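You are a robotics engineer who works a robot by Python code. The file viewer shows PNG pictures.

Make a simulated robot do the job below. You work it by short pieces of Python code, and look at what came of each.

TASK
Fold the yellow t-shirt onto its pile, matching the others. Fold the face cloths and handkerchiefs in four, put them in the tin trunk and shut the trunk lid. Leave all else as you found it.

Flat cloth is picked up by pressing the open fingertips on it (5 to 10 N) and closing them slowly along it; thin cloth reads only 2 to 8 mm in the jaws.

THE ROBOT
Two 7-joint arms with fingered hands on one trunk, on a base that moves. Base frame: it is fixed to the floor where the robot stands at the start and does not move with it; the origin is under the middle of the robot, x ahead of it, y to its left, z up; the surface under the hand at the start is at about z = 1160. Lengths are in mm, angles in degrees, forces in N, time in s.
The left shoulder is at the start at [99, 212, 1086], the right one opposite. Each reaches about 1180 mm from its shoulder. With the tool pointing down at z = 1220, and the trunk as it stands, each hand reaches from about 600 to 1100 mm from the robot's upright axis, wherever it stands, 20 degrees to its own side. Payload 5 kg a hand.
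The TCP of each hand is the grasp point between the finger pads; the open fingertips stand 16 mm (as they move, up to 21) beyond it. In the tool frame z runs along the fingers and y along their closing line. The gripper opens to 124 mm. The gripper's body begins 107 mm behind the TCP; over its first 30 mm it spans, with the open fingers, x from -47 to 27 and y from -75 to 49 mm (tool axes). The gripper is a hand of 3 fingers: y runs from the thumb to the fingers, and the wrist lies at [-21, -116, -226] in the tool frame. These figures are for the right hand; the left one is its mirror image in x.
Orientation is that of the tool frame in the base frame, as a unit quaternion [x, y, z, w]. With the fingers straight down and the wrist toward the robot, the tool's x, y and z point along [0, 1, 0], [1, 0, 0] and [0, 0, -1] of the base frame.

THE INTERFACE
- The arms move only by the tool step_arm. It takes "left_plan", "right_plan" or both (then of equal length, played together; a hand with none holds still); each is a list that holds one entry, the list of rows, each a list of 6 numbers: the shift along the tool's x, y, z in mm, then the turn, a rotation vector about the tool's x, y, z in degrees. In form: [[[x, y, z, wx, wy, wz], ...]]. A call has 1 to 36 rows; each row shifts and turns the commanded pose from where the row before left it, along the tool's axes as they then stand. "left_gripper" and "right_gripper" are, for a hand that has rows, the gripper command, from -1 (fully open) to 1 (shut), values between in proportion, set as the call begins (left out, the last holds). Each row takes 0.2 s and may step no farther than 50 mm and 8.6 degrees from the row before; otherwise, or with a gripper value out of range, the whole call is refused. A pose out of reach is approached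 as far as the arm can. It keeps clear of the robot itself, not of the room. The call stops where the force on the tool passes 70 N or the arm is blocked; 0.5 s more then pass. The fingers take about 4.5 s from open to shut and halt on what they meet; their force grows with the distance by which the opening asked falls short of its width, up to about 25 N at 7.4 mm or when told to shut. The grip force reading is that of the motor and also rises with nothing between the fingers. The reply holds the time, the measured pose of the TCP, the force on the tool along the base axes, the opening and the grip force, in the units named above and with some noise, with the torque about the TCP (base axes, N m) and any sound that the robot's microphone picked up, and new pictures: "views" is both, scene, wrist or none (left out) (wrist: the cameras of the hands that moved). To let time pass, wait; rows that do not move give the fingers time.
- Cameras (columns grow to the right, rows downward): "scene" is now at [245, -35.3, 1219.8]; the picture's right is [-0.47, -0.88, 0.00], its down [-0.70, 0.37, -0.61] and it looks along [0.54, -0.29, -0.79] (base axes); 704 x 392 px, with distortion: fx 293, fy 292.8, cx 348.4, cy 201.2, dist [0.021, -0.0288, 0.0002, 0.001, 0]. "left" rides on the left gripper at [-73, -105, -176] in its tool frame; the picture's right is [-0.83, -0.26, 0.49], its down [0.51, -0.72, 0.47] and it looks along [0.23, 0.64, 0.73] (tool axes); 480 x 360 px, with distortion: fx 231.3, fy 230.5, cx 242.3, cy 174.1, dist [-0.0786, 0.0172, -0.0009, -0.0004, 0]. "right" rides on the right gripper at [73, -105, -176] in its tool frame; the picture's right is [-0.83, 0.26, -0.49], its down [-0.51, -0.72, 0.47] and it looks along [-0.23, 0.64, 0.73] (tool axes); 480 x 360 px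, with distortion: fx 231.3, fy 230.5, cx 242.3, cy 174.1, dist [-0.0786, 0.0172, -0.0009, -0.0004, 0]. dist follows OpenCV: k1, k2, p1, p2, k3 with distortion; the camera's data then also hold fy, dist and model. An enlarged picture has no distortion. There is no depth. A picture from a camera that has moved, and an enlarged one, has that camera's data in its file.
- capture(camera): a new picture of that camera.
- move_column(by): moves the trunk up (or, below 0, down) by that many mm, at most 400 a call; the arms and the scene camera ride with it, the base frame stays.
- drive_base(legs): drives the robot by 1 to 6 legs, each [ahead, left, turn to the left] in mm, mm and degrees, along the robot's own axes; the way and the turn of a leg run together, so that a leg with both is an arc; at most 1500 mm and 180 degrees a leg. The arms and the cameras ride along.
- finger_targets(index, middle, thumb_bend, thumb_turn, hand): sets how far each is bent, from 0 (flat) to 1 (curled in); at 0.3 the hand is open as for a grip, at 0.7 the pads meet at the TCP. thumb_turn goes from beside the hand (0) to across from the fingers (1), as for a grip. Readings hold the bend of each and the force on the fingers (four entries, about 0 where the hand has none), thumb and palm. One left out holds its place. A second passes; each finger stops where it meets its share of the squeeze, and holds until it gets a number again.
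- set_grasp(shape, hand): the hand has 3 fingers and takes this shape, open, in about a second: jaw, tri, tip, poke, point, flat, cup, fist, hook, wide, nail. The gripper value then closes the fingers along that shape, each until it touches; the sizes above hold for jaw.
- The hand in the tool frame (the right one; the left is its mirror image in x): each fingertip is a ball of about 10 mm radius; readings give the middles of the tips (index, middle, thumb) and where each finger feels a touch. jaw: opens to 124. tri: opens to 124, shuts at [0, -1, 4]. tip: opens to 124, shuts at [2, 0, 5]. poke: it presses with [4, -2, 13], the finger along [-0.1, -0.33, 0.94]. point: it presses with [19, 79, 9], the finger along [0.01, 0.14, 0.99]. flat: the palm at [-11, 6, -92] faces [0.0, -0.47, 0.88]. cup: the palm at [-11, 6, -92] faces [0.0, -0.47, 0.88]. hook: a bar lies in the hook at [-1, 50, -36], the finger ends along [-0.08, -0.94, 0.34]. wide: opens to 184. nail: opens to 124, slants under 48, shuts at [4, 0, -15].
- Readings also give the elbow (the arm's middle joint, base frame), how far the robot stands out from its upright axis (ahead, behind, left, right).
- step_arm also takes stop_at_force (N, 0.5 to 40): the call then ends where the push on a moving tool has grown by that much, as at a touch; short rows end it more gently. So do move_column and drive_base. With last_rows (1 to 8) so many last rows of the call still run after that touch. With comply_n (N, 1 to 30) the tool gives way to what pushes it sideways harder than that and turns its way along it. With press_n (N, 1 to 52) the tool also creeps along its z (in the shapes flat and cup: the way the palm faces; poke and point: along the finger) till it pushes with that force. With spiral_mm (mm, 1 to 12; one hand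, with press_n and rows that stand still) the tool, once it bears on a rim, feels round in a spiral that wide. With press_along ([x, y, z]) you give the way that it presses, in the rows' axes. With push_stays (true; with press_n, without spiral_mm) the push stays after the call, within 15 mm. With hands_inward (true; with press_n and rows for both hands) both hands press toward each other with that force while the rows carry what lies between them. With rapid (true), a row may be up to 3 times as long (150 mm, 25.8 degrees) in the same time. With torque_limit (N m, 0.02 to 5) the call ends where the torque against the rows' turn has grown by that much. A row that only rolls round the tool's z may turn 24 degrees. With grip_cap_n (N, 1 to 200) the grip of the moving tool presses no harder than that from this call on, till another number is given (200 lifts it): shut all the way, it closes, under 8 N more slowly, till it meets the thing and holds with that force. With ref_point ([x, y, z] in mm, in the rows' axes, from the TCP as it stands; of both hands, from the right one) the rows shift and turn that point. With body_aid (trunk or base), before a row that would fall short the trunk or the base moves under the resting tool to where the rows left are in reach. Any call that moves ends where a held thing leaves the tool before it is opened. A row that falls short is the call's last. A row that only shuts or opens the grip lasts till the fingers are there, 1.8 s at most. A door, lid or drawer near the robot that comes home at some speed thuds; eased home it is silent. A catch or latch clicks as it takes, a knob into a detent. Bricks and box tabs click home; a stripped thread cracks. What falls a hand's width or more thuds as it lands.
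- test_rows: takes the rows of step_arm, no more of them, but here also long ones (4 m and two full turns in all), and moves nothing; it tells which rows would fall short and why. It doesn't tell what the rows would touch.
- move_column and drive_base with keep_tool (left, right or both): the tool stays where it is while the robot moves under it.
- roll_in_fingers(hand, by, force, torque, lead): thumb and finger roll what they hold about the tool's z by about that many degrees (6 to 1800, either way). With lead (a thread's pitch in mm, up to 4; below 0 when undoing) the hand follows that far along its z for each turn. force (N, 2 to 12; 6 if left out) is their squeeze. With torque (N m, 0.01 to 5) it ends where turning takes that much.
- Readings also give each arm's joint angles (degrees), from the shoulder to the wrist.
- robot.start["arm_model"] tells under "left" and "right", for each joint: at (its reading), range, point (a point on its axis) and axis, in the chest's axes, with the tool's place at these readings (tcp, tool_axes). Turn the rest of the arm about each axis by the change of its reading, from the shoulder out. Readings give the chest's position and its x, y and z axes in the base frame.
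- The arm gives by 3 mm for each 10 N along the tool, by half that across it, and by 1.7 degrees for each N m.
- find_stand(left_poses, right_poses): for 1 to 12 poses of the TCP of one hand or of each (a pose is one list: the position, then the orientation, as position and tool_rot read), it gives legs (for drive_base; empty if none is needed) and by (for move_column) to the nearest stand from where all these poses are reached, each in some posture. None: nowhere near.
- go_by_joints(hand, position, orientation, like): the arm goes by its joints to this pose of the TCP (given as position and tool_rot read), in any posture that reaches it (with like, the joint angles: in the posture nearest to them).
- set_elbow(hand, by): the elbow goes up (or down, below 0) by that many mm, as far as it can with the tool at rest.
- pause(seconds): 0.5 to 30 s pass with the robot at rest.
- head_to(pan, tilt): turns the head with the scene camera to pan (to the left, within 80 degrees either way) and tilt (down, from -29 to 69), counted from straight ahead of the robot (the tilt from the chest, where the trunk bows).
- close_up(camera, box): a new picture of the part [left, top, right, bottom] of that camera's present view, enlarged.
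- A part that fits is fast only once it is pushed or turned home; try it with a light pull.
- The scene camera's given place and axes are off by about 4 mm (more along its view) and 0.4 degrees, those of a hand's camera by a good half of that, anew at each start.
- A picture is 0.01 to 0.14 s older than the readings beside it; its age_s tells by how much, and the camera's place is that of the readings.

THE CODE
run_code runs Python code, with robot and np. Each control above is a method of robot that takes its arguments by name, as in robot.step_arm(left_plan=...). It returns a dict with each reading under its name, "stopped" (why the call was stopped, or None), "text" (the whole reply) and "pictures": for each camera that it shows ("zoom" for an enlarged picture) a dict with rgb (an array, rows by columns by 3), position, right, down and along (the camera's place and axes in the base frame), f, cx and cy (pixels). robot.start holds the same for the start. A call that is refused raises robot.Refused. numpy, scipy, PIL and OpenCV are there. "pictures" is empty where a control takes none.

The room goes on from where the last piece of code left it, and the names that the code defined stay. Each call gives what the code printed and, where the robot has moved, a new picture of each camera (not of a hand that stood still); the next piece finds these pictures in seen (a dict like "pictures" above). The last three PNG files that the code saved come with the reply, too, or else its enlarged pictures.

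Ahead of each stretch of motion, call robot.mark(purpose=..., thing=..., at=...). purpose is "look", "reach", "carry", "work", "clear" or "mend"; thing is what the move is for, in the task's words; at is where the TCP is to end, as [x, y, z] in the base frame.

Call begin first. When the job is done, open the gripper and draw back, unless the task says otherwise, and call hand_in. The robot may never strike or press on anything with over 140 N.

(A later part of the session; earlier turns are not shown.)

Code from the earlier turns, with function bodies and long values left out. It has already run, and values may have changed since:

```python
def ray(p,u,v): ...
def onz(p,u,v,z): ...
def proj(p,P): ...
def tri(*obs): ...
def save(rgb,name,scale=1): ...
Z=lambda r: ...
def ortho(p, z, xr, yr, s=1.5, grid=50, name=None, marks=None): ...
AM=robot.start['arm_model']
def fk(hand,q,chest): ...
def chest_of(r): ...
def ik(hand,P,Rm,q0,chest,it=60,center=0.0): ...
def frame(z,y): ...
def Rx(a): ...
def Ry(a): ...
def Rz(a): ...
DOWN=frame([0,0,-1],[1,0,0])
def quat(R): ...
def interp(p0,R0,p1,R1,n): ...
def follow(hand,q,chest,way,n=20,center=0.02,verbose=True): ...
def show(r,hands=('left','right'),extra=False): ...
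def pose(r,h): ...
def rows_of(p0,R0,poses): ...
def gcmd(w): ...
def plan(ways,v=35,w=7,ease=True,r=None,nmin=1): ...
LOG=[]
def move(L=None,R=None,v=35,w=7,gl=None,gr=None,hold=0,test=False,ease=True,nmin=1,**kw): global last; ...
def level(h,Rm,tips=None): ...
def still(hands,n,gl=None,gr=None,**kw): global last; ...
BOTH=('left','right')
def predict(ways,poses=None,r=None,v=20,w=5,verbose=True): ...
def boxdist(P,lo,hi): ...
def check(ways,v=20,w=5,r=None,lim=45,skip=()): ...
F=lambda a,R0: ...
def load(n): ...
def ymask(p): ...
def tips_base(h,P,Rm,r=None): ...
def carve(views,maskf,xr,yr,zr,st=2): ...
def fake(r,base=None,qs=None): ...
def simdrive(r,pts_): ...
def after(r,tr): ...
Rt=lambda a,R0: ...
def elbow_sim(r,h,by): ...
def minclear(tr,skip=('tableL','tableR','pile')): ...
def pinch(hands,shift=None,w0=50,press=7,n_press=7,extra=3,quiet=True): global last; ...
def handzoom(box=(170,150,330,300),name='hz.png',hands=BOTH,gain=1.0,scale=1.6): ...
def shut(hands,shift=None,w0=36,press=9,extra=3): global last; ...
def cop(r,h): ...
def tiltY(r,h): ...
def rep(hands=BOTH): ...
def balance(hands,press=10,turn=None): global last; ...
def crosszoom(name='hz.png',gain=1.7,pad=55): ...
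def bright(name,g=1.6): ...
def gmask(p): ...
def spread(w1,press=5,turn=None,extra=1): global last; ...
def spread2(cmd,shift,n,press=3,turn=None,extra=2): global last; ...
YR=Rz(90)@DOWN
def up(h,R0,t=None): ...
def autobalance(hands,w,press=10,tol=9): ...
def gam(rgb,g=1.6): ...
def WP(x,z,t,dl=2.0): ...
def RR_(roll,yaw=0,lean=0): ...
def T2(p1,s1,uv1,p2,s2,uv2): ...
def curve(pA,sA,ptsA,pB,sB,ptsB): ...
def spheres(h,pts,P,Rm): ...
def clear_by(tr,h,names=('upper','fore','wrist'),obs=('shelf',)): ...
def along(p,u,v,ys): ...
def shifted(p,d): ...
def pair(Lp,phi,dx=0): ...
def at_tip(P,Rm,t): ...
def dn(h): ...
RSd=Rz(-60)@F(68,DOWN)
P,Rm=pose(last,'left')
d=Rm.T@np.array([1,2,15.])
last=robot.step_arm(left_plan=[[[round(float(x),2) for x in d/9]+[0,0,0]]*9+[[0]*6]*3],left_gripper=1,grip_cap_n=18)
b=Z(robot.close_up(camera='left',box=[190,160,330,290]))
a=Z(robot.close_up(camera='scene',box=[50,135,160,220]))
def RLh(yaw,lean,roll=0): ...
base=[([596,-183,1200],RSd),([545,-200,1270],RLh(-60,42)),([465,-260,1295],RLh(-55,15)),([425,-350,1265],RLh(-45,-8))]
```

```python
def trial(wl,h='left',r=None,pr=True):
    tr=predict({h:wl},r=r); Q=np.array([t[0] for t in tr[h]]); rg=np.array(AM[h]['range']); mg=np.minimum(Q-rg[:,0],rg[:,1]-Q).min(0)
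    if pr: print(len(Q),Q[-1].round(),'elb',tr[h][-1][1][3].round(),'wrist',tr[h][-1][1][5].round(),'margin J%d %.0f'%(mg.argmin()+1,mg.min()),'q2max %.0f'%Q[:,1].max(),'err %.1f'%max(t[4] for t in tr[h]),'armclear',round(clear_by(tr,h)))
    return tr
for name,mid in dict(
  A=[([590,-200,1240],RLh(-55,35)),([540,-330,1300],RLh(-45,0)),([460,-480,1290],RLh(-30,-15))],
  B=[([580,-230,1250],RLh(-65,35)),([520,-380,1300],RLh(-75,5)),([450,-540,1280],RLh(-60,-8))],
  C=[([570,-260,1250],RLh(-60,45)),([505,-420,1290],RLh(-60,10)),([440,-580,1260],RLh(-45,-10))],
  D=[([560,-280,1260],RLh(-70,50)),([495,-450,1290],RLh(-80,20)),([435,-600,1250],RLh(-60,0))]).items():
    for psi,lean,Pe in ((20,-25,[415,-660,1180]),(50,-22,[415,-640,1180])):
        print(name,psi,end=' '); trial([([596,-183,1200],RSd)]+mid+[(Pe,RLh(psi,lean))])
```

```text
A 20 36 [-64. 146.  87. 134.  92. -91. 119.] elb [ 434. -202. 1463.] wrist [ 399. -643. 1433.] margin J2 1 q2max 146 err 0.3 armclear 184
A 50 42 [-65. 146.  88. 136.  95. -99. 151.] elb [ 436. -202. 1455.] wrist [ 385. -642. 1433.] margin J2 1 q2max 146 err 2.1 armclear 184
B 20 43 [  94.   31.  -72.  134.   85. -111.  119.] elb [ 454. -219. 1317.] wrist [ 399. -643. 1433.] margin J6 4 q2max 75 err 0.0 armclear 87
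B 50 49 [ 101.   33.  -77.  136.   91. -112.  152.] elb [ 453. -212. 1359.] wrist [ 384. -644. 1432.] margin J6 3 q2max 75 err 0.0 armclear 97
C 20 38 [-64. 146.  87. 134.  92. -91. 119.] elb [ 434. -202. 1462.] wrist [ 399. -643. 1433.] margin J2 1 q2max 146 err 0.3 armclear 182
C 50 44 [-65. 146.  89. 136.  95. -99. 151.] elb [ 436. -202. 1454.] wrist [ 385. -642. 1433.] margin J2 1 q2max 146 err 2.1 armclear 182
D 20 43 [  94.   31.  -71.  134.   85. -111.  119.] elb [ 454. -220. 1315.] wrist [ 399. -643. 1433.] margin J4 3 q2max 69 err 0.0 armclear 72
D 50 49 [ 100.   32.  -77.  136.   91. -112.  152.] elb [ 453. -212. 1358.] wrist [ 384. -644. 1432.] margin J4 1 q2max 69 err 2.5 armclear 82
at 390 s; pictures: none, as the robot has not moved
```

```python
wl=[([596,-182,1200],RSd),([570,-225,1255],RLh(-65,38)),([500,-350,1300],RLh(-75,8)),([445,-480,1290],RLh(-75,-5)),([425,-590,1250],RLh(-55,-10))]
tr=check(dict(left=wl)); trial(wl)
if max(t[4] for t in tr['left'])<3 and tr['left'][-1][0][1]<80:
    robot.mark(purpose='carry',thing='pink face cloth',at=[425,-590,1250])
    move(L=wl,v=[12,24,28,28,26],w=6.5,hold=4); show(last,['left'])
    a=Z(robot.close_up(camera='scene',box=[215,160,435,355])); save(gam(a['rgb'],1.1),'a.png',1.4)
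    pr=robot.capture(camera='right')['pictures']['right']; save(gam(pr['rgb'],1.3),'r.png',1.5)
```

```text
left 29 rows; end q [ 84.  43. -48. 138.  87. -97.  33.] elb [ 387. -134. 1269.] err 0.0 minmargin J4 6 | near: {'shelf': (13, 'thumbtip', 0)}
  arm-arm (278, 'knuckle', 'cam', 28)
29 [ 84.  43. -48. 138.  87. -97.  33.] elb [ 387. -134. 1269.] wrist [ 400. -516. 1492.] margin J4 6 q2max 79 err 0.0 armclear 112
  ! left off by 3.0 mm 0.4 deg
t 395.5 stopped: None
  left pos [424.9, -591.2, 1247.2] F [0.4, 0.2, -0.1] w 0.0 gf 7.4 ff [0.0, 0.1, 0.1, 0.0, 0.0, 0.0]
     q [82.4, 42.2, -47.2, 138.4, 86.2, -98.2, 33.1] elb [389.1, -139.0, 1262.0] tips [[-8.4, 4.6, 5.0], [15.5, 0.1, 4.4], [0.9, -15.0, 4.4]]
   left_mean force : [0.44, 0.04, -0.31]
   right_mean force : [0.07, 0.25, -0.3]
   left joints allow a turn about the tool's z of : [210.0, -180.0]
   stops so far : 2
at 397 s; pictures: scene, left, a.png, r.png
```

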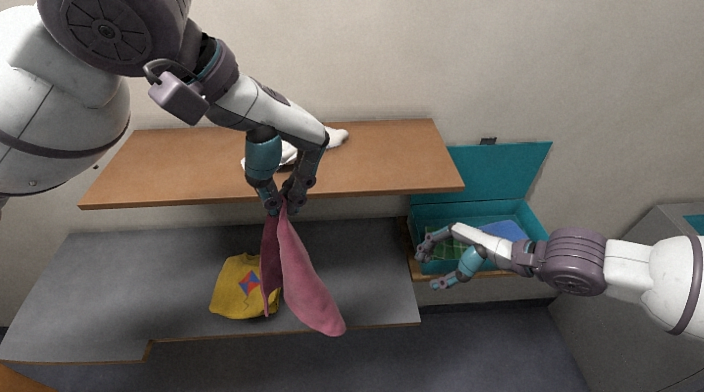

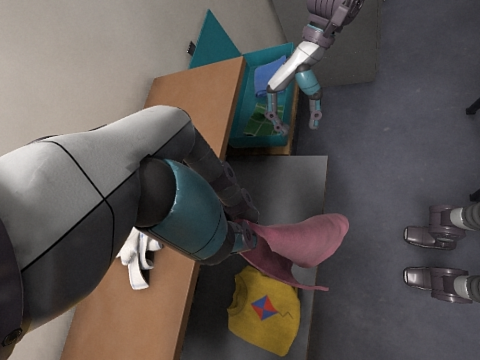

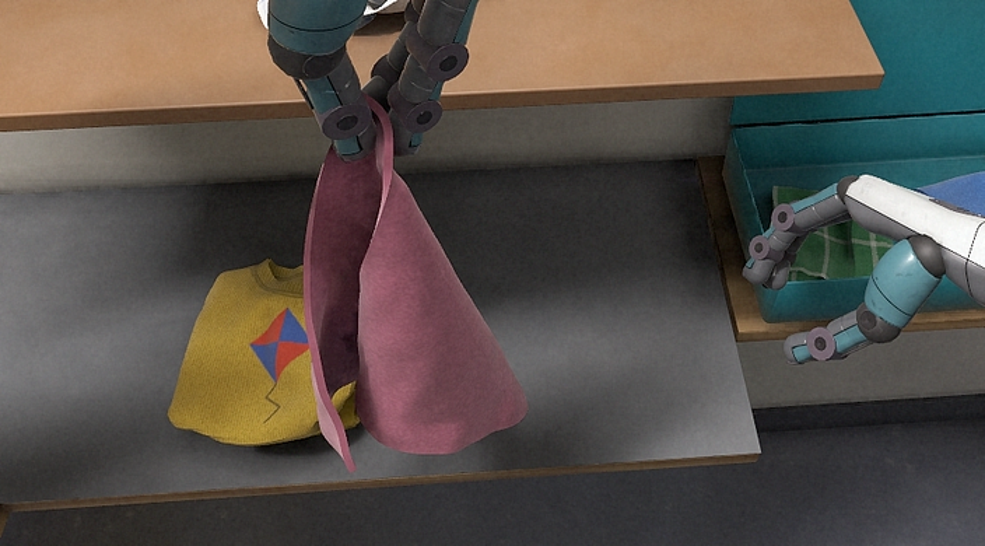

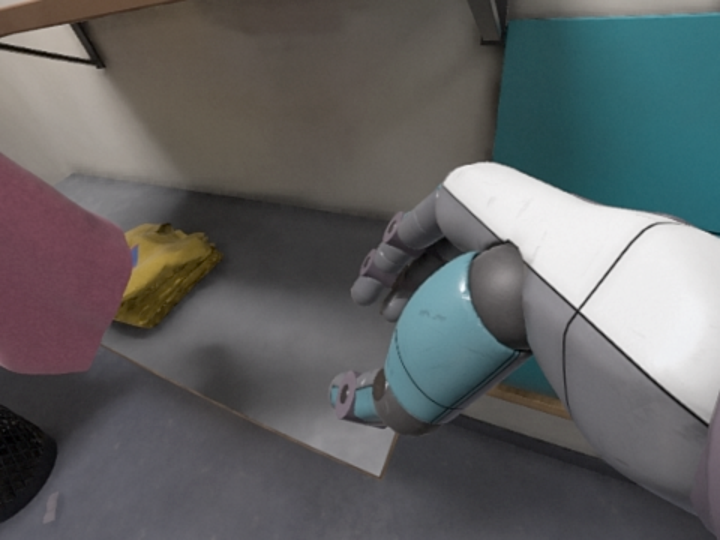

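```python
b=Z(robot.close_up(camera='left',box=[220,190,365,310])); save(gam(b['rgb'],1.5),'b.png',2.2)
c=Z(robot.close_up(camera='right',box=[0,90,150,270])); save(gam(c['rgb'],1.5),'c.png',1.8)
a=Z(robot.close_up(camera='scene',box=[245,195,355,345])); save(gam(a['rgb'],1.4),'a.png',2)
```

```text
at 403 s; pictures: b.png, c.png, a.png
```

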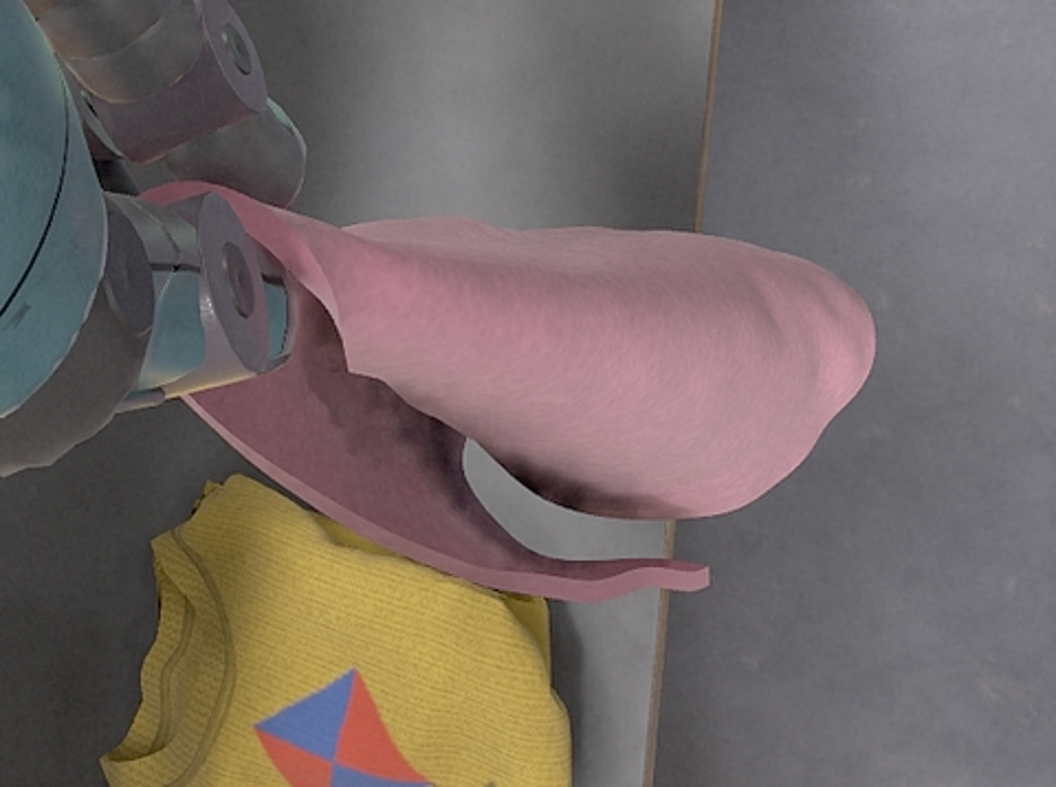

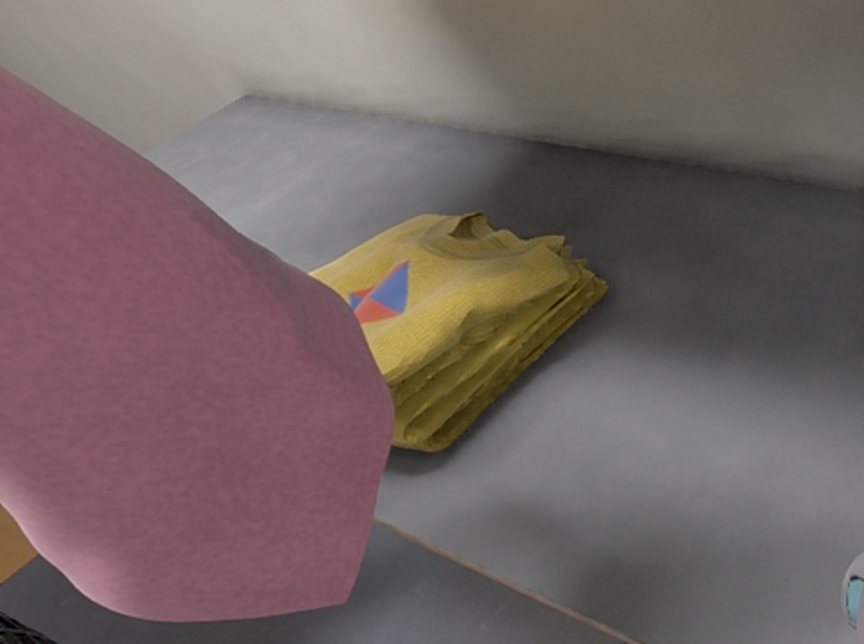

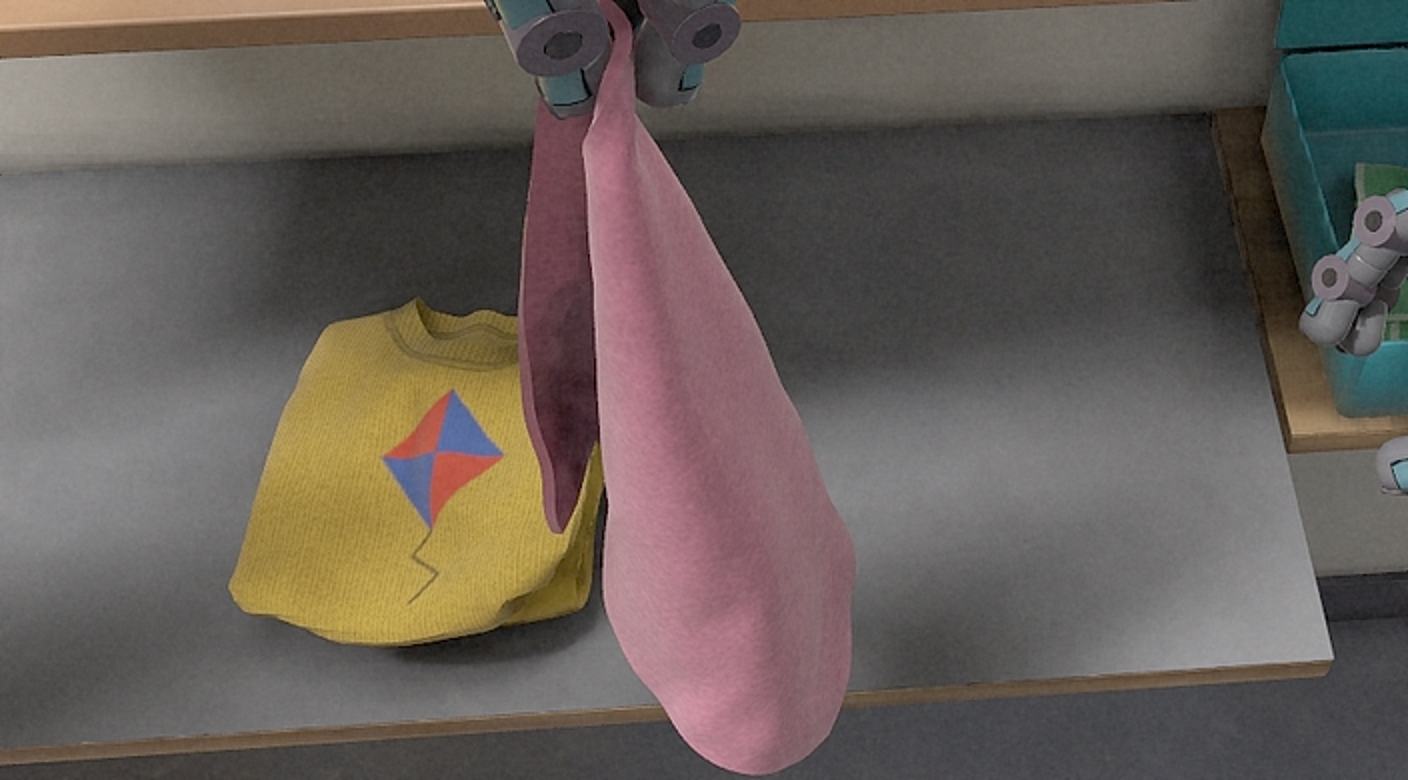

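```python
res=[]
for psi in (25,45):
  for lean in (-25,-10,5):
    for roll in (0,20,40):
      for Pe in ([430,-640,1180],[440,-700,1180],[400,-660,1100],[450,-640,1130],[400,-720,1120]):
        wl=[((np.array([425,-591,1247])+Pe)/2,RLh((psi-55)/2,(lean-10)/2-8,roll/2)),(Pe,RLh(psi,lean,roll))]
        tr=predict(dict(left=wl),v=40,w=8); Q=np.array([t[0] for t in tr['left']]); rg=np.array(AM['left']['range']); mg=np.minimum(Q-rg[:,0],rg[:,1]-Q).min(0)
        if max(t[4] for t in tr['left'])<1 and Q[:,1].max()<90: res.append((round(min(mg[3]*2.5,mg[5],mg[6])),psi,lean,roll,Pe,Q[-1].round(),tr['left'][-1][1][3].round(),round(minclear(tr))))
for r in sorted(res,key=lambda r:-r[0])[:16]: print(r)
```

```text
(8, 25, -25, 20, [450, -640, 1130], array([  72.,   41.,  -59.,  141.,   64., -105.,  121.]), array([ 373., -153., 1189.]), 1)
(7, 25, -25, 20, [440, -700, 1180], array([  82.,   32.,  -62.,  138.,   70., -108.,  131.]), array([ 437., -217., 1237.]), 27)
(4, 25, -25, 0, [430, -640, 1180], array([  94.,   34.,  -71.,  134.,   85., -111.,  120.]), array([ 442., -198., 1317.]), 31)
(4, 25, -25, 0, [440, -700, 1180], array([  95.,   26.,  -73.,  129.,   84., -111.,  123.]), array([ 473., -259., 1322.]), 24)
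(4, 25, -25, 0, [400, -660, 1100], array([  85.,   32.,  -75.,  137.,   75., -111.,  124.]), array([ 441., -218., 1250.]), 34)
(4, 25, -25, 0, [450, -640, 1130], array([  87.,   35.,  -72.,  132.,   77., -111.,  116.]), array([ 433., -197., 1269.]), -2)
(4, 25, -25, 0, [400, -720, 1120], array([  90.,   23.,  -77.,  133.,   78., -111.,  129.]), array([ 476., -283., 1273.]), 36)
(4, 25, -25, 20, [400, -720, 1120], array([  77.,   29.,  -68.,  142.,   61., -108.,  135.]), array([ 430., -238., 1188.]), 24)
(4, 45, -25, 20, [440, -700, 1180], array([  89.,   30.,  -70.,  140.,   72., -111.,  156.]), array([ 456., -233., 1281.]), 36)
(3, 25, -25, 20, [430, -640, 1180], array([  80.,   40.,  -58.,  143.,   73., -106.,  126.]), array([ 394., -156., 1233.]), 34)
(3, 45, -25, 0, [430, -640, 1180], array([  97.,   34.,  -74.,  134.,   89., -112.,  142.]), array([ 445., -201., 1337.]), 39)
(3, 45, -25, 0, [440, -700, 1180], array([  98.,   26.,  -76.,  129.,   88., -112.,  145.]), array([ 476., -262., 1341.]), 32)
(3, 45, -25, 0, [400, -660, 1100], array([  88.,   31.,  -78.,  137.,   79., -112.,  147.]), array([ 448., -223., 1268.]), 34)
(3, 45, -25, 0, [450, -640, 1130], array([  90.,   34.,  -75.,  132.,   81., -112.,  139.]), array([ 438., -199., 1289.]), 5)
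(3, 45, -25, 0, [400, -720, 1120], array([  92.,   23.,  -79.,  133.,   82., -112.,  152.]), array([ 481., -289., 1290.]), 37)
(3, 45, -25, 20, [450, -640, 1130], array([  78.,   39.,  -66.,  143.,   64., -110.,  147.]), array([ 397., -168., 1216.]), 8)
at 403 s; pictures: none, as the robot has not moved
```

```python
b=Z(robot.close_up(camera='left',box=[220,190,365,310])); a=Z(robot.close_up(camera='scene',box=[245,195,355,345]))
save(gam(b['rgb'],1.5),'b.png',2.2); save(gam(a['rgb'],1.4),'a.png',2)
LP=np.array([455,-610,1185.]); RL1=RLh(-20,-15)
trial([(LP,RL1)])
Dg=np.array([405,-615,970.])
for yaw,lean in ((25,55),(35,60),(35,75),(45,70)):
    RG=Rz(yaw)@F(lean,YR); pre=Dg-70*RG[:,2]
    wr=[([430,-770,990],Rz(65)@Rx(35)@F(-5,DOWN)),(pre,RG),(Dg,RG)]
    print(yaw,lean,pre.round(),end=' '); trial(wr,'right')
```

```text
9 [  83.   38.  -58.  137.   72. -107.   67.] elb [ 409. -168. 1251.] wrist [ 412. -572. 1433.] margin J4 5 q2max 42 err 0.0 armclear 75
25 55 [ 353. -639. 1010.] 37 [  73.   53. -106.  143.   -2.  -33.   -8.] elb [  312. -1227.  1203.] wrist [ 298. -793. 1117.] margin J4 1 q2max 82 err 108.3 armclear -44
35 60 [ 355. -650. 1005.] 39 [ 60.  57. -90. 139.  24. -20. -44.] elb [  254. -1249.  1167.] wrist [ 320. -816. 1101.] margin J4 1 q2max 82 err 61.3 armclear -45
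35 75 [ 350. -654.  988.] 41 [ 37.  58. -74. 137.  16.  -9. -57.] elb [  172. -1253.  1108.] wrist [ 298. -832. 1049.] margin J4 1 q2max 82 err 37.6 armclear -47
45 70 [ 358. -662.  994.] 41 [  37.   57.  -66.  134.   85.  -19. -120.] elb [  175. -1250.  1106.] wrist [ 342. -842. 1067.] margin J4 2 q2max 82 err 0.0 armclear -47
at 404 s; pictures: b.png, a.png
```

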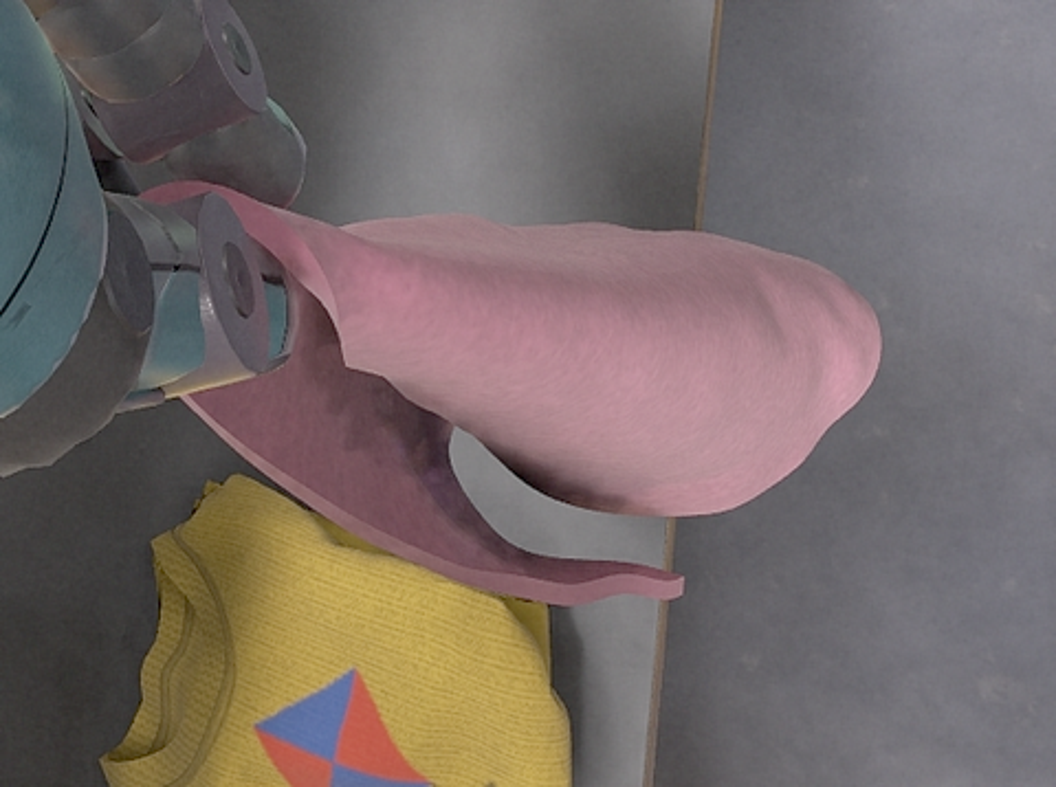

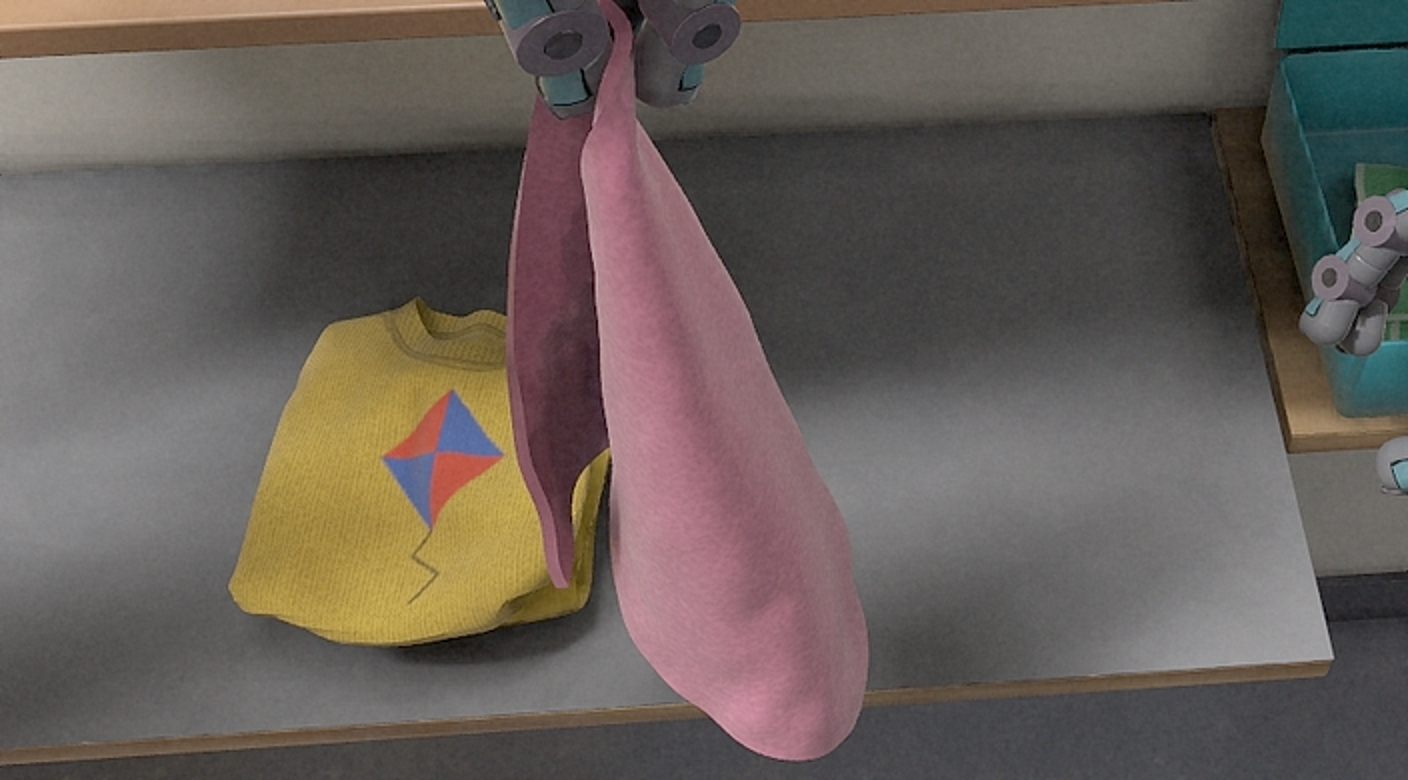

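```python
PL,RL=pose(last,'left')
offs=np.array([(8,-15,35),(15,-30,70),(15,-30,-70),(15,-30,70),(15,-30,-70),(15,-30,70),(15,-30,-60),(15,-30,-40),(15,-30,-20)],float)
tr=trial([(PL+o,RL) for o in offs])
if max(t[4] for t in tr['left'])<1 and minclear(tr)>25:
    robot.mark(purpose='mend',thing='pink face cloth',at=[440,-621,1227])
    still(['left'],2,gl=1,grip_cap_n=22); print(last['left_finger_force'],last['left_fingertips'])
    if last['left_finger_force']>14:
        last=robot.step_arm(left_plan=[rows_of(PL,RL,[(PL+o,RL) for o in offs])+[[0]*6]*2],rapid=True); LOG.append(last); show(last,['left'])
        a=Z(robot.close_up(camera='scene',box=[225,175,435,355])); save(gam(a['rgb'],1.3),'a.png',1.4)
```

```text
42 [ 81.  38. -50. 136.  81. -98.  33.] elb [ 406. -167. 1245.] wrist [ 413. -548. 1470.] margin J4 6 q2max 42 err 0.0 armclear 74
10.0 [[-8.7, 3.3, 5.2], [14.2, 0.1, 4.3], [1.3, -14.3, 4.5]]
at 405 s; pictures: scene
```

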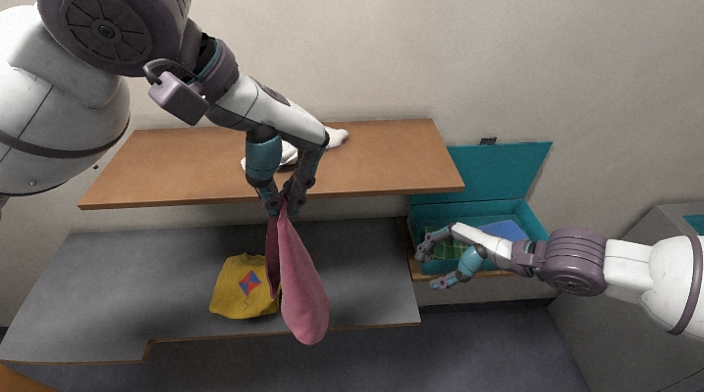

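```python
still(['left'],3,gl=1,grip_cap_n=200); print(last['left_finger_force'],last['left_fingertips'])
if last['left_finger_force']>14:
    last=robot.step_arm(left_plan=[rows_of(PL,RL,[(PL+o,RL) for o in offs])+[[0]*6]*2],rapid=True); LOG.append(last); show(last,['left'])
    a=Z(robot.close_up(camera='scene',box=[225,175,435,355])); save(gam(a['rgb'],1.3),'a.png',1.4)
```

```text
11.3 [[-7.9, 4.1, 4.2], [14.5, 0.7, 4.4], [1.1, -14.9, 3.9]]
at 408 s; pictures: scene
```

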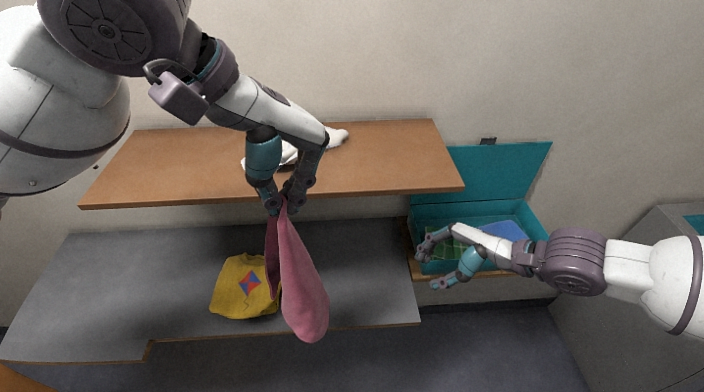

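```python
print([l for l in last['text'].split('\n') if l.startswith('left')][:9])
PL,RL=pose(last,'left')
offs=np.array([(20,-30,30),(40,-55,65),(40,-55,-65),(40,-55,65),(40,-55,-65),(40,-55,65),(40,-55,-55),(35,-50,-35),(30,-45,-20)],float)
tr=trial([(PL+o,RL) for o in offs]); print(minclear(tr))
if max(t[4] for t in tr['left'])<1 and minclear(tr)>12:
    last=robot.step_arm(left_plan=[rows_of(PL,RL,[(PL+o,RL) for o in offs])+[[0]*6]*2],rapid=True); LOG.append(last); show(last,['left'])
    a=Z(robot.close_up(camera='scene',box=[225,175,435,355])); save(gam(a['rgb'],1.3),'a.png',1.4)
```

```text
['left_position: [424.9, -591.0, 1247.2]', 'left_tool_rot: [0.95, 0.299, -0.023, -0.084]', 'left_wrist_force: [0.3, 0.2, -0.1]', 'left_mean force: [0.36, 0.2, -0.16]', 'left_moment: [-0.02, 0.06, -0.01]', 'left_grip_width: 0.0', 'left_finger_force: 11.3', 'left_shape: jaw', 'left_bend: [0.7, 0.72, 0.7, 1.0]']
40 [ 82.  36. -52. 134.  80. -98.  33.] elb [ 417. -180. 1247.] wrist [ 428. -563. 1470.] margin J4 6 q2max 41 err 0.0 armclear 57
29.629364501618284
t 413.4 stopped: None
  left pos [454.2, -636.4, 1227.7] F [0.5, 0.1, -0.3] w 0.0 gf 11.3 ff [0.0, 0.0, 0.0, 0.0, 0.0, 0.1]
     q [85.8, 38.3, -55.6, 133.9, 81.5, -94.1, 33.7] elb [415.0, -167.1, 1271.0] tips [[-8.9, 3.4, 5.5], [15.9, -0.1, 3.7], [0.9, -15.0, 5.4]]
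   left_mean force : [0.29, 0.27, -0.24]
   right_mean force : [0.08, 0.19, -0.42]
   left joints allow a turn about the tool's z of : [210.0, -180.0]
   stops so far : 2
at 414 s; pictures: scene, left, a.png
```

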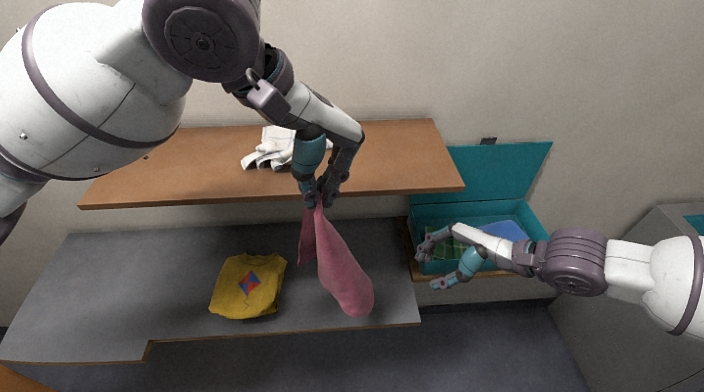

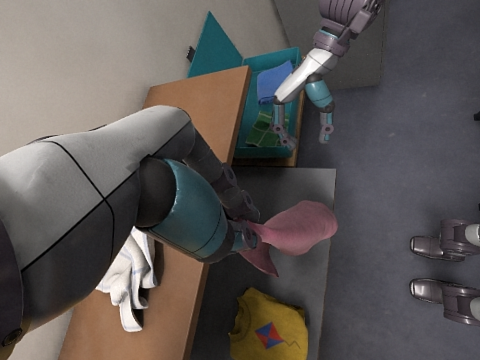

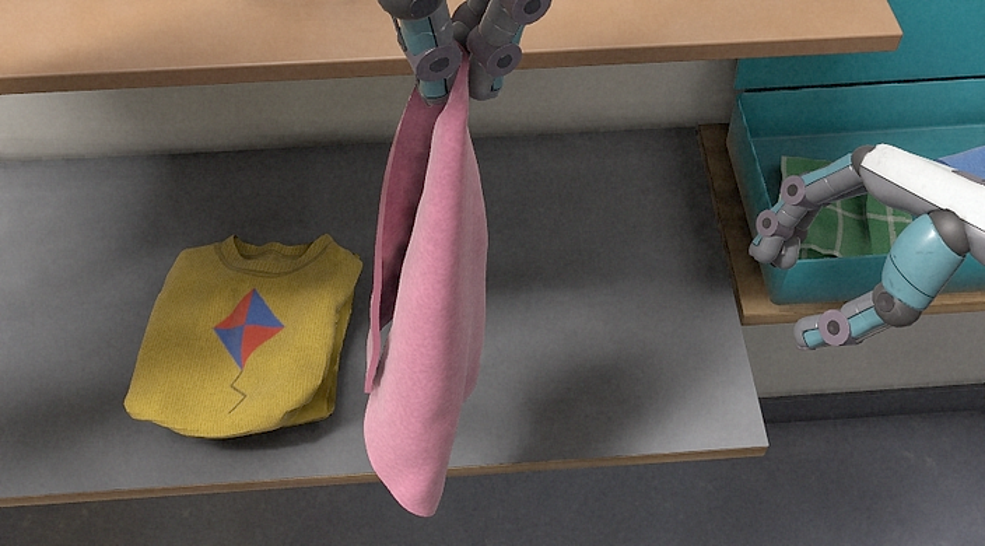

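```python
RL1=RLh(50,-22,8); RG=Rz(-10)@Rx(62)@DOWN
wl=[([450,-655,1205],RLh(-3,-22,5)),([448,-670,1185],RL1)]
wr=[([452,-838,985],Rz(0)@Rx(50)@DOWN),([432,-822,995],RG)]
tr=check(dict(left=wl,right=wr)); trial(wl); print(minclear(tr))
_=move(wl,wr,v=20,w=5,test=True)
```

```text
left 23 rows; end q [  98.   31.  -76.  135.   84. -112.  154.] elb [ 460. -227. 1343.] err 0.0 minmargin J6 3 | near: {'shelf': (32, 'knuckle', 16)}
right 23 rows; end q [-14.  77. -18. 138. -21. -15. 146.] elb [   20. -1331.  1236.] err 0.0 minmargin J4 6 | near: {}
  arm-arm (216, 'thumbtip', 'thumbtip', 22)
23 [  98.   31.  -76.  135.   84. -112.  154.] elb [ 460. -227. 1343.] wrist [ 392. -655. 1433.] margin J6 3 q2max 38 err 0.0 armclear 74
32.28690591930052
23 rows; every row is in reach
left fingertips at the last pose, as now bent (base frame): [[456.0, -675.0, 1180.0], [436.0, -662.0, 1179.0], [438.0, -682.0, 1186.0]]
right fingertips at the last pose, as now bent (base frame): [[465.0, -819.0, 1001.0], [464.0, -831.0, 979.0], [399.0, -813.0, 993.0]]
at 419 s; pictures: scene
```

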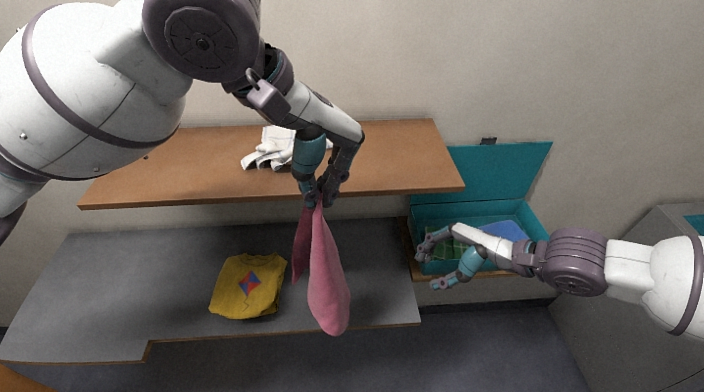

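```python
wr=[([455,-840,978],Rz(6)@Rx(43)@DOWN),([445,-828,982],Rz(4)@Rx(46)@DOWN)]
robot.mark(purpose='reach',thing='pink face cloth',at=[425,-710,975])
move(wl,wr,v=20,w=5,hold=4); show(last,BOTH)
a=Z(robot.close_up(camera='scene',box=[270,190,450,365])); save(gam(a['rgb'],1.3),'a.png',1.5)
c=Z(robot.close_up(camera='right',box=[0,40,290,330])); save(gam(c['rgb'],1.5),'c.png',2)
```

```text
t 425.1 stopped: None
  left pos [448.1, -670.1, 1184.9] F [-0.2, -0.1, -0.5] w 0.0 gf 11.8 ff [0.1, 0.0, 0.1, 0.0, 0.0, 0.1]
     q [112.7, 32.2, -89.3, 134.4, 88.4, -98.5, 154.5] elb [448.0, -216.1, 1439.0] tips [[-7.5, 4.3, 4.8], [15.7, 0.6, 4.1], [3.2, -13.0, 3.5]]
  right pos [445.5, -828.3, 981.7] F [0.2, 0.3, -0.4] w 45.2 gf 0.2 ff [0.0, 0.1, 0.0, 0.0, 0.0, 0.0]
     q [31.6, 83.2, -56.0, 135.9, 32.5, -16.4, 89.7] elb [89.1, -1338.9, 1285.0] tips [[8.7, 32.3, 5.3], [-16.0, 32.7, 4.6], [0.2, -33.8, 4.0]]
   left_mean force : [-0.1, -0.18, -0.66]
   right_mean force : [0.13, 0.29, -0.43]
   left joints allow a turn about the tool's z of : [50.0, -20.0]
   right joints allow a turn about the tool's z of : [120.0, -10.0]
   stops so far : 2
at 426 s; pictures: scene, right, left, a.png, c.png
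```

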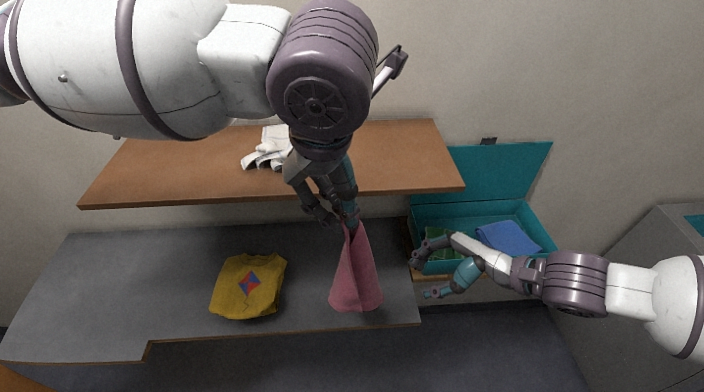

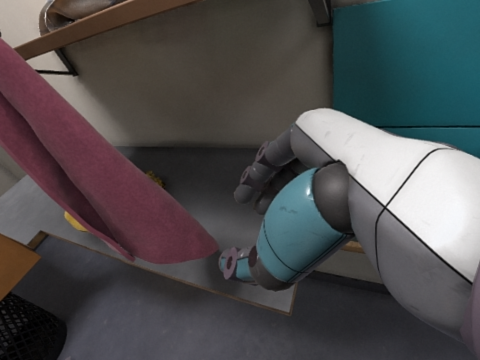

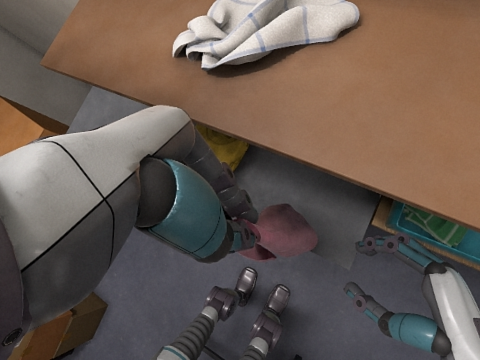

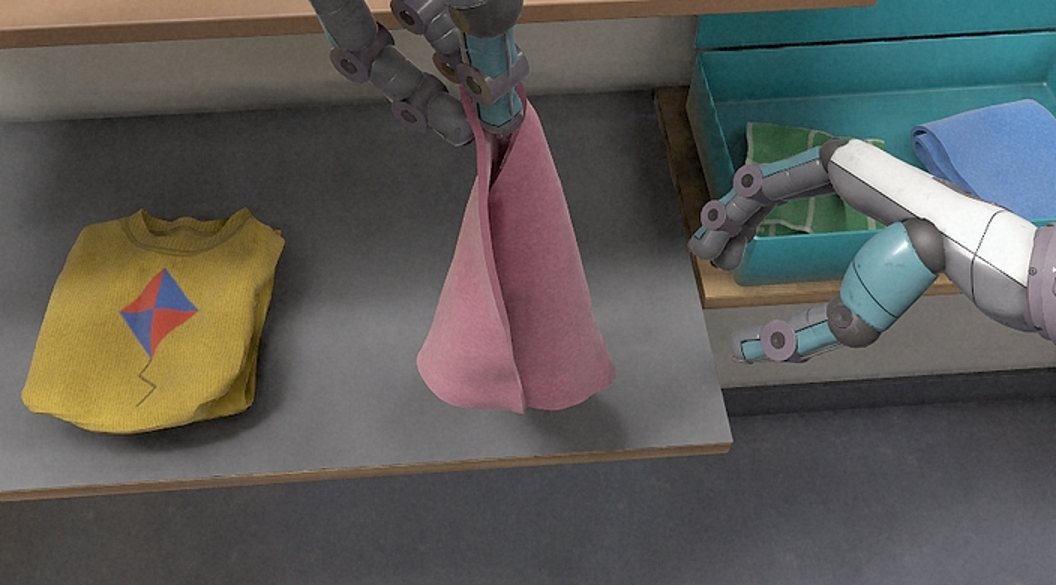

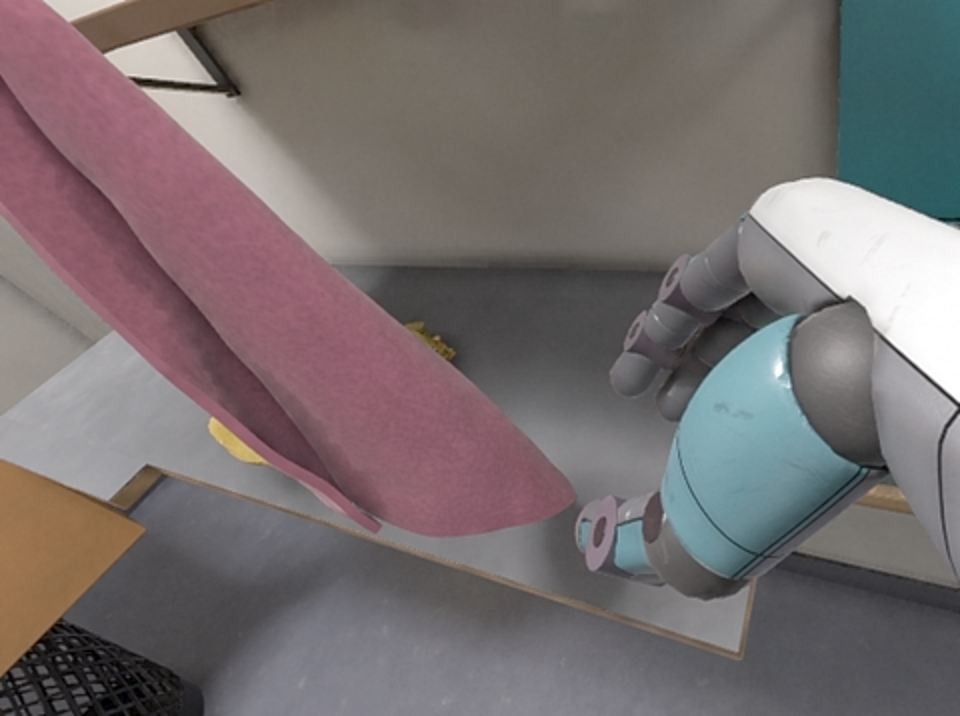

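```python
last=robot.pause(seconds=3); LOG.append(last)
a=Z(robot.close_up(camera='scene',box=[305,215,405,325])); 
c=Z(robot.close_up(camera='right',box=[30,140,240,300])); 
b=Z(robot.close_up(camera='left',box=[225,185,335,280])); 
save(gam(a['rgb'],1.3),'a.png',1.8); save(gam(c['rgb'],1.5),'c.png',2); save(gam(b['rgb'],1.6),'b.png',2)
```

```text
at 430 s; pictures: scene, a.png, c.png, b.png
```

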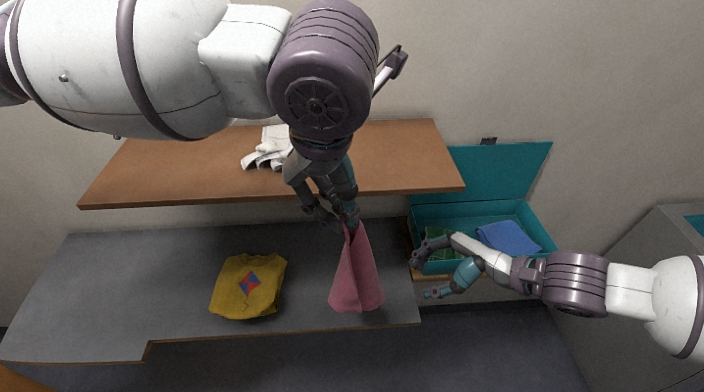

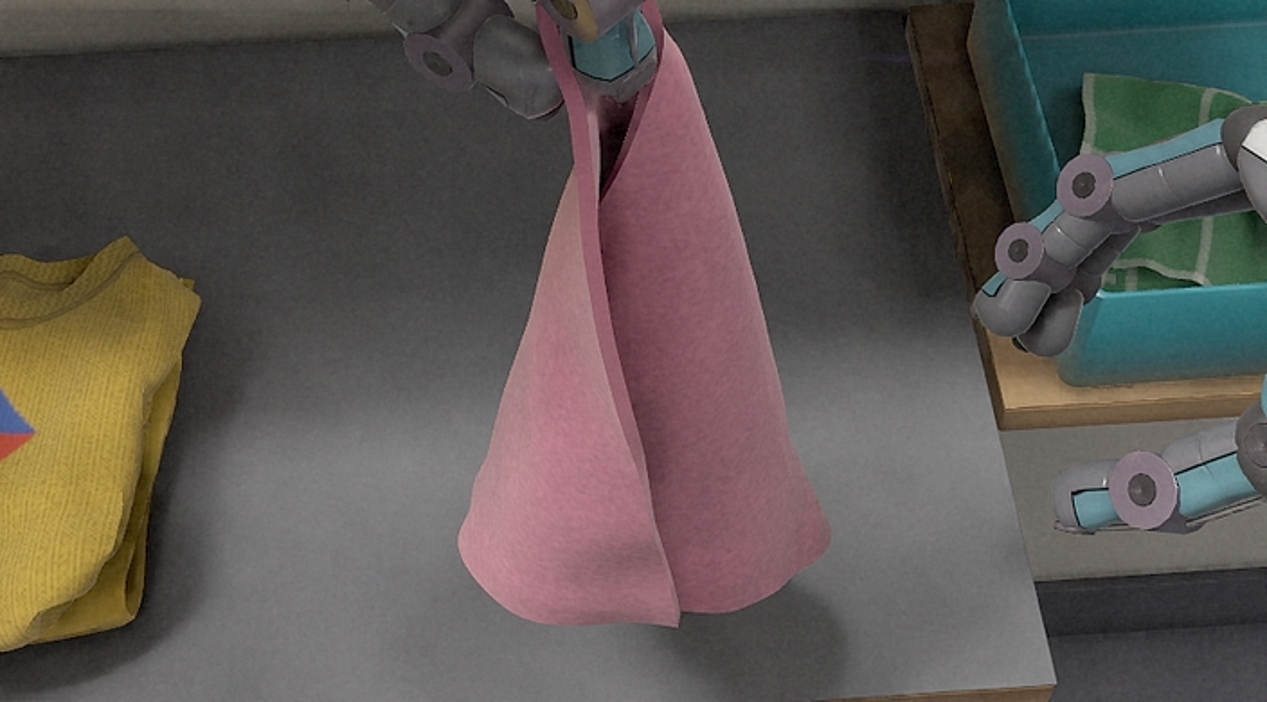

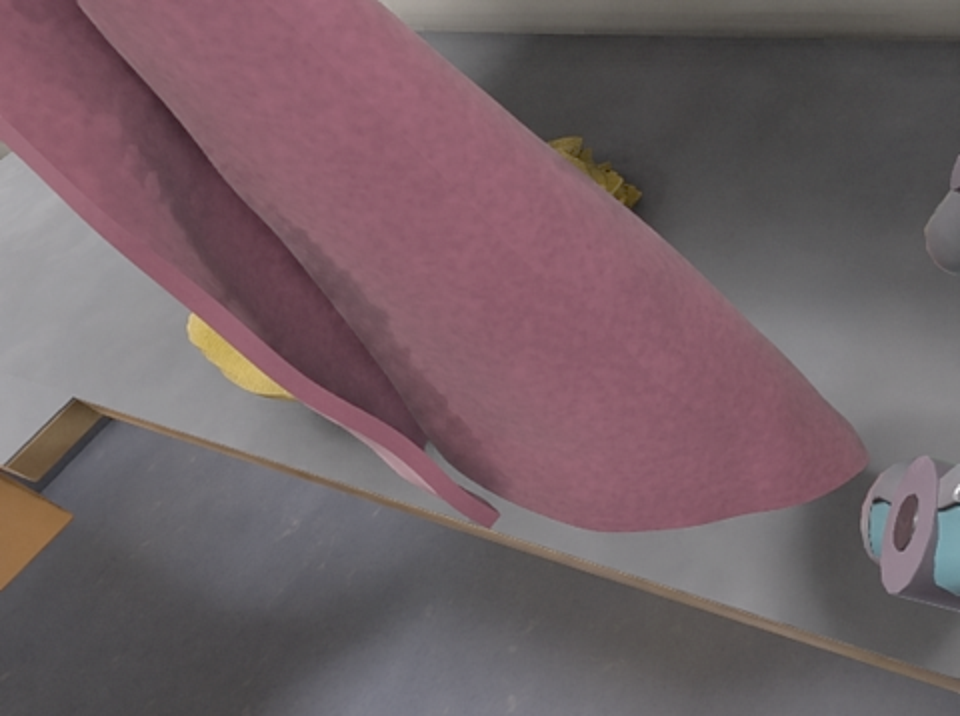

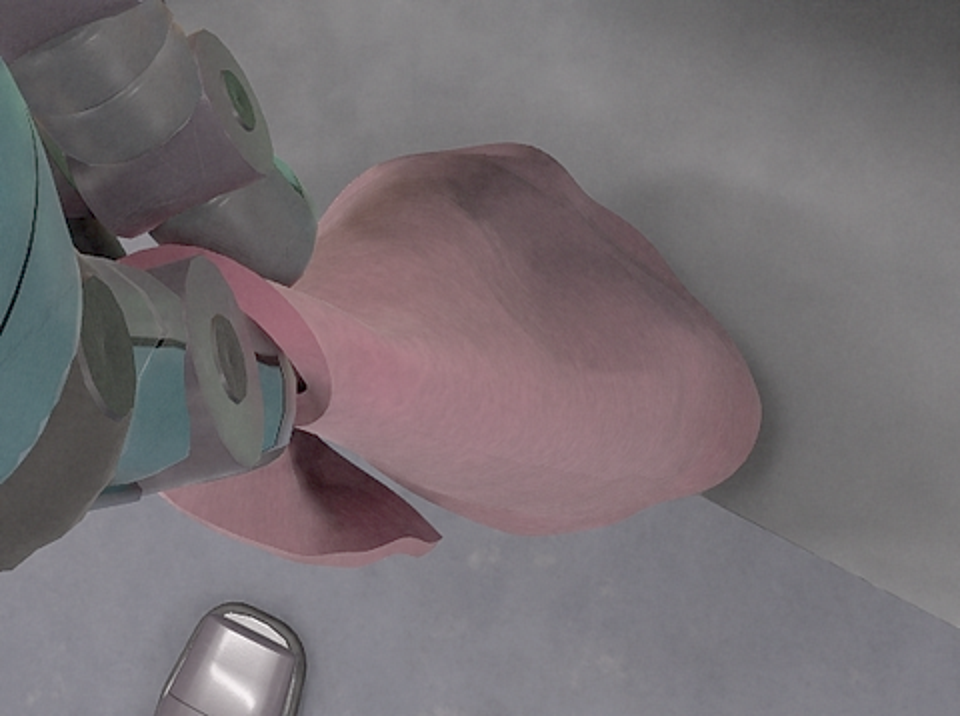

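```python
print('D',T2(c,2,(490,527),a,1.8,(679,627)),T2(c,2,(498,513),b,2,(441,540)))
print('edge (outer side)');c1=curve(c,2,[(420,470),(350,425),(270,378),(170,290),(50,185)],a,1.8,[(679,627),(664,560),(647,490),(625,410),(597,320),(583,250),(577,170)])
print('lobe lower rim');c2=curve(c,2,[(470,478),(520,505),(600,531),(700,522),(800,497),(866,462)],a,1.8,[(560,560),(620,600),(680,613),(730,610),(780,585),(820,560),(831,535)])
print('lobe silhouette from right camera, at y=-690,-700')
for uv in ((428,445),(380,370),(300,270),(220,180)):
    along(c,uv[0]/2,uv[1]/2,(-680,-695))
```

```text
D (array([ 392., -703.,  953.]), 2.5) (array([ 396., -700.,  949.]), 1.4)
edge (outer side)
(420, 470) [ 392. -699.  978.] 0.2
(350, 425) [ 392. -697. 1000.] 0.2
(270, 378) [ 390. -694. 1022.] 0.2
(170, 290) [ 394. -690. 1049.] 0.1
(50, 185) [ 397. -685. 1076.] 0.2
lobe lower rim
(470, 478) [ 390. -732.  994.] 0.0
(520, 505) [ 395. -717.  961.] 0.4
(600, 531) [ 404. -720.  935.] 3.1
(700, 522) [ 421. -724.  899.] 1.4
(800, 497) [ 437. -749.  892.] 0.0
(866, 462) [ 516. -677.  730.] 0.1
lobe silhouette from right camera, at y=-690,-700
    [ 402. -680.  965.] dist 300 scene zoom [[674. 659.]]
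    [ 398. -695.  977.] dist 293 scene zoom [[730. 648.]]
    [ 409. -680.  992.] dist 274 scene zoom [[673. 591.]]
    [ 405. -695. 1002.] dist 269 scene zoom [[730. 583.]]
    [ 415. -680. 1026.] dist 241 scene zoom [[672. 509.]]
    [ 411. -695. 1034.] dist 238 scene zoom [[731. 505.]]
    [ 418. -680. 1054.] dist 215 scene zoom [[672. 442.]]
    [ 414. -695. 1060.] dist 215 scene zoom [[733. 442.]]
at 430 s; pictures: none, as the robot has not moved
```

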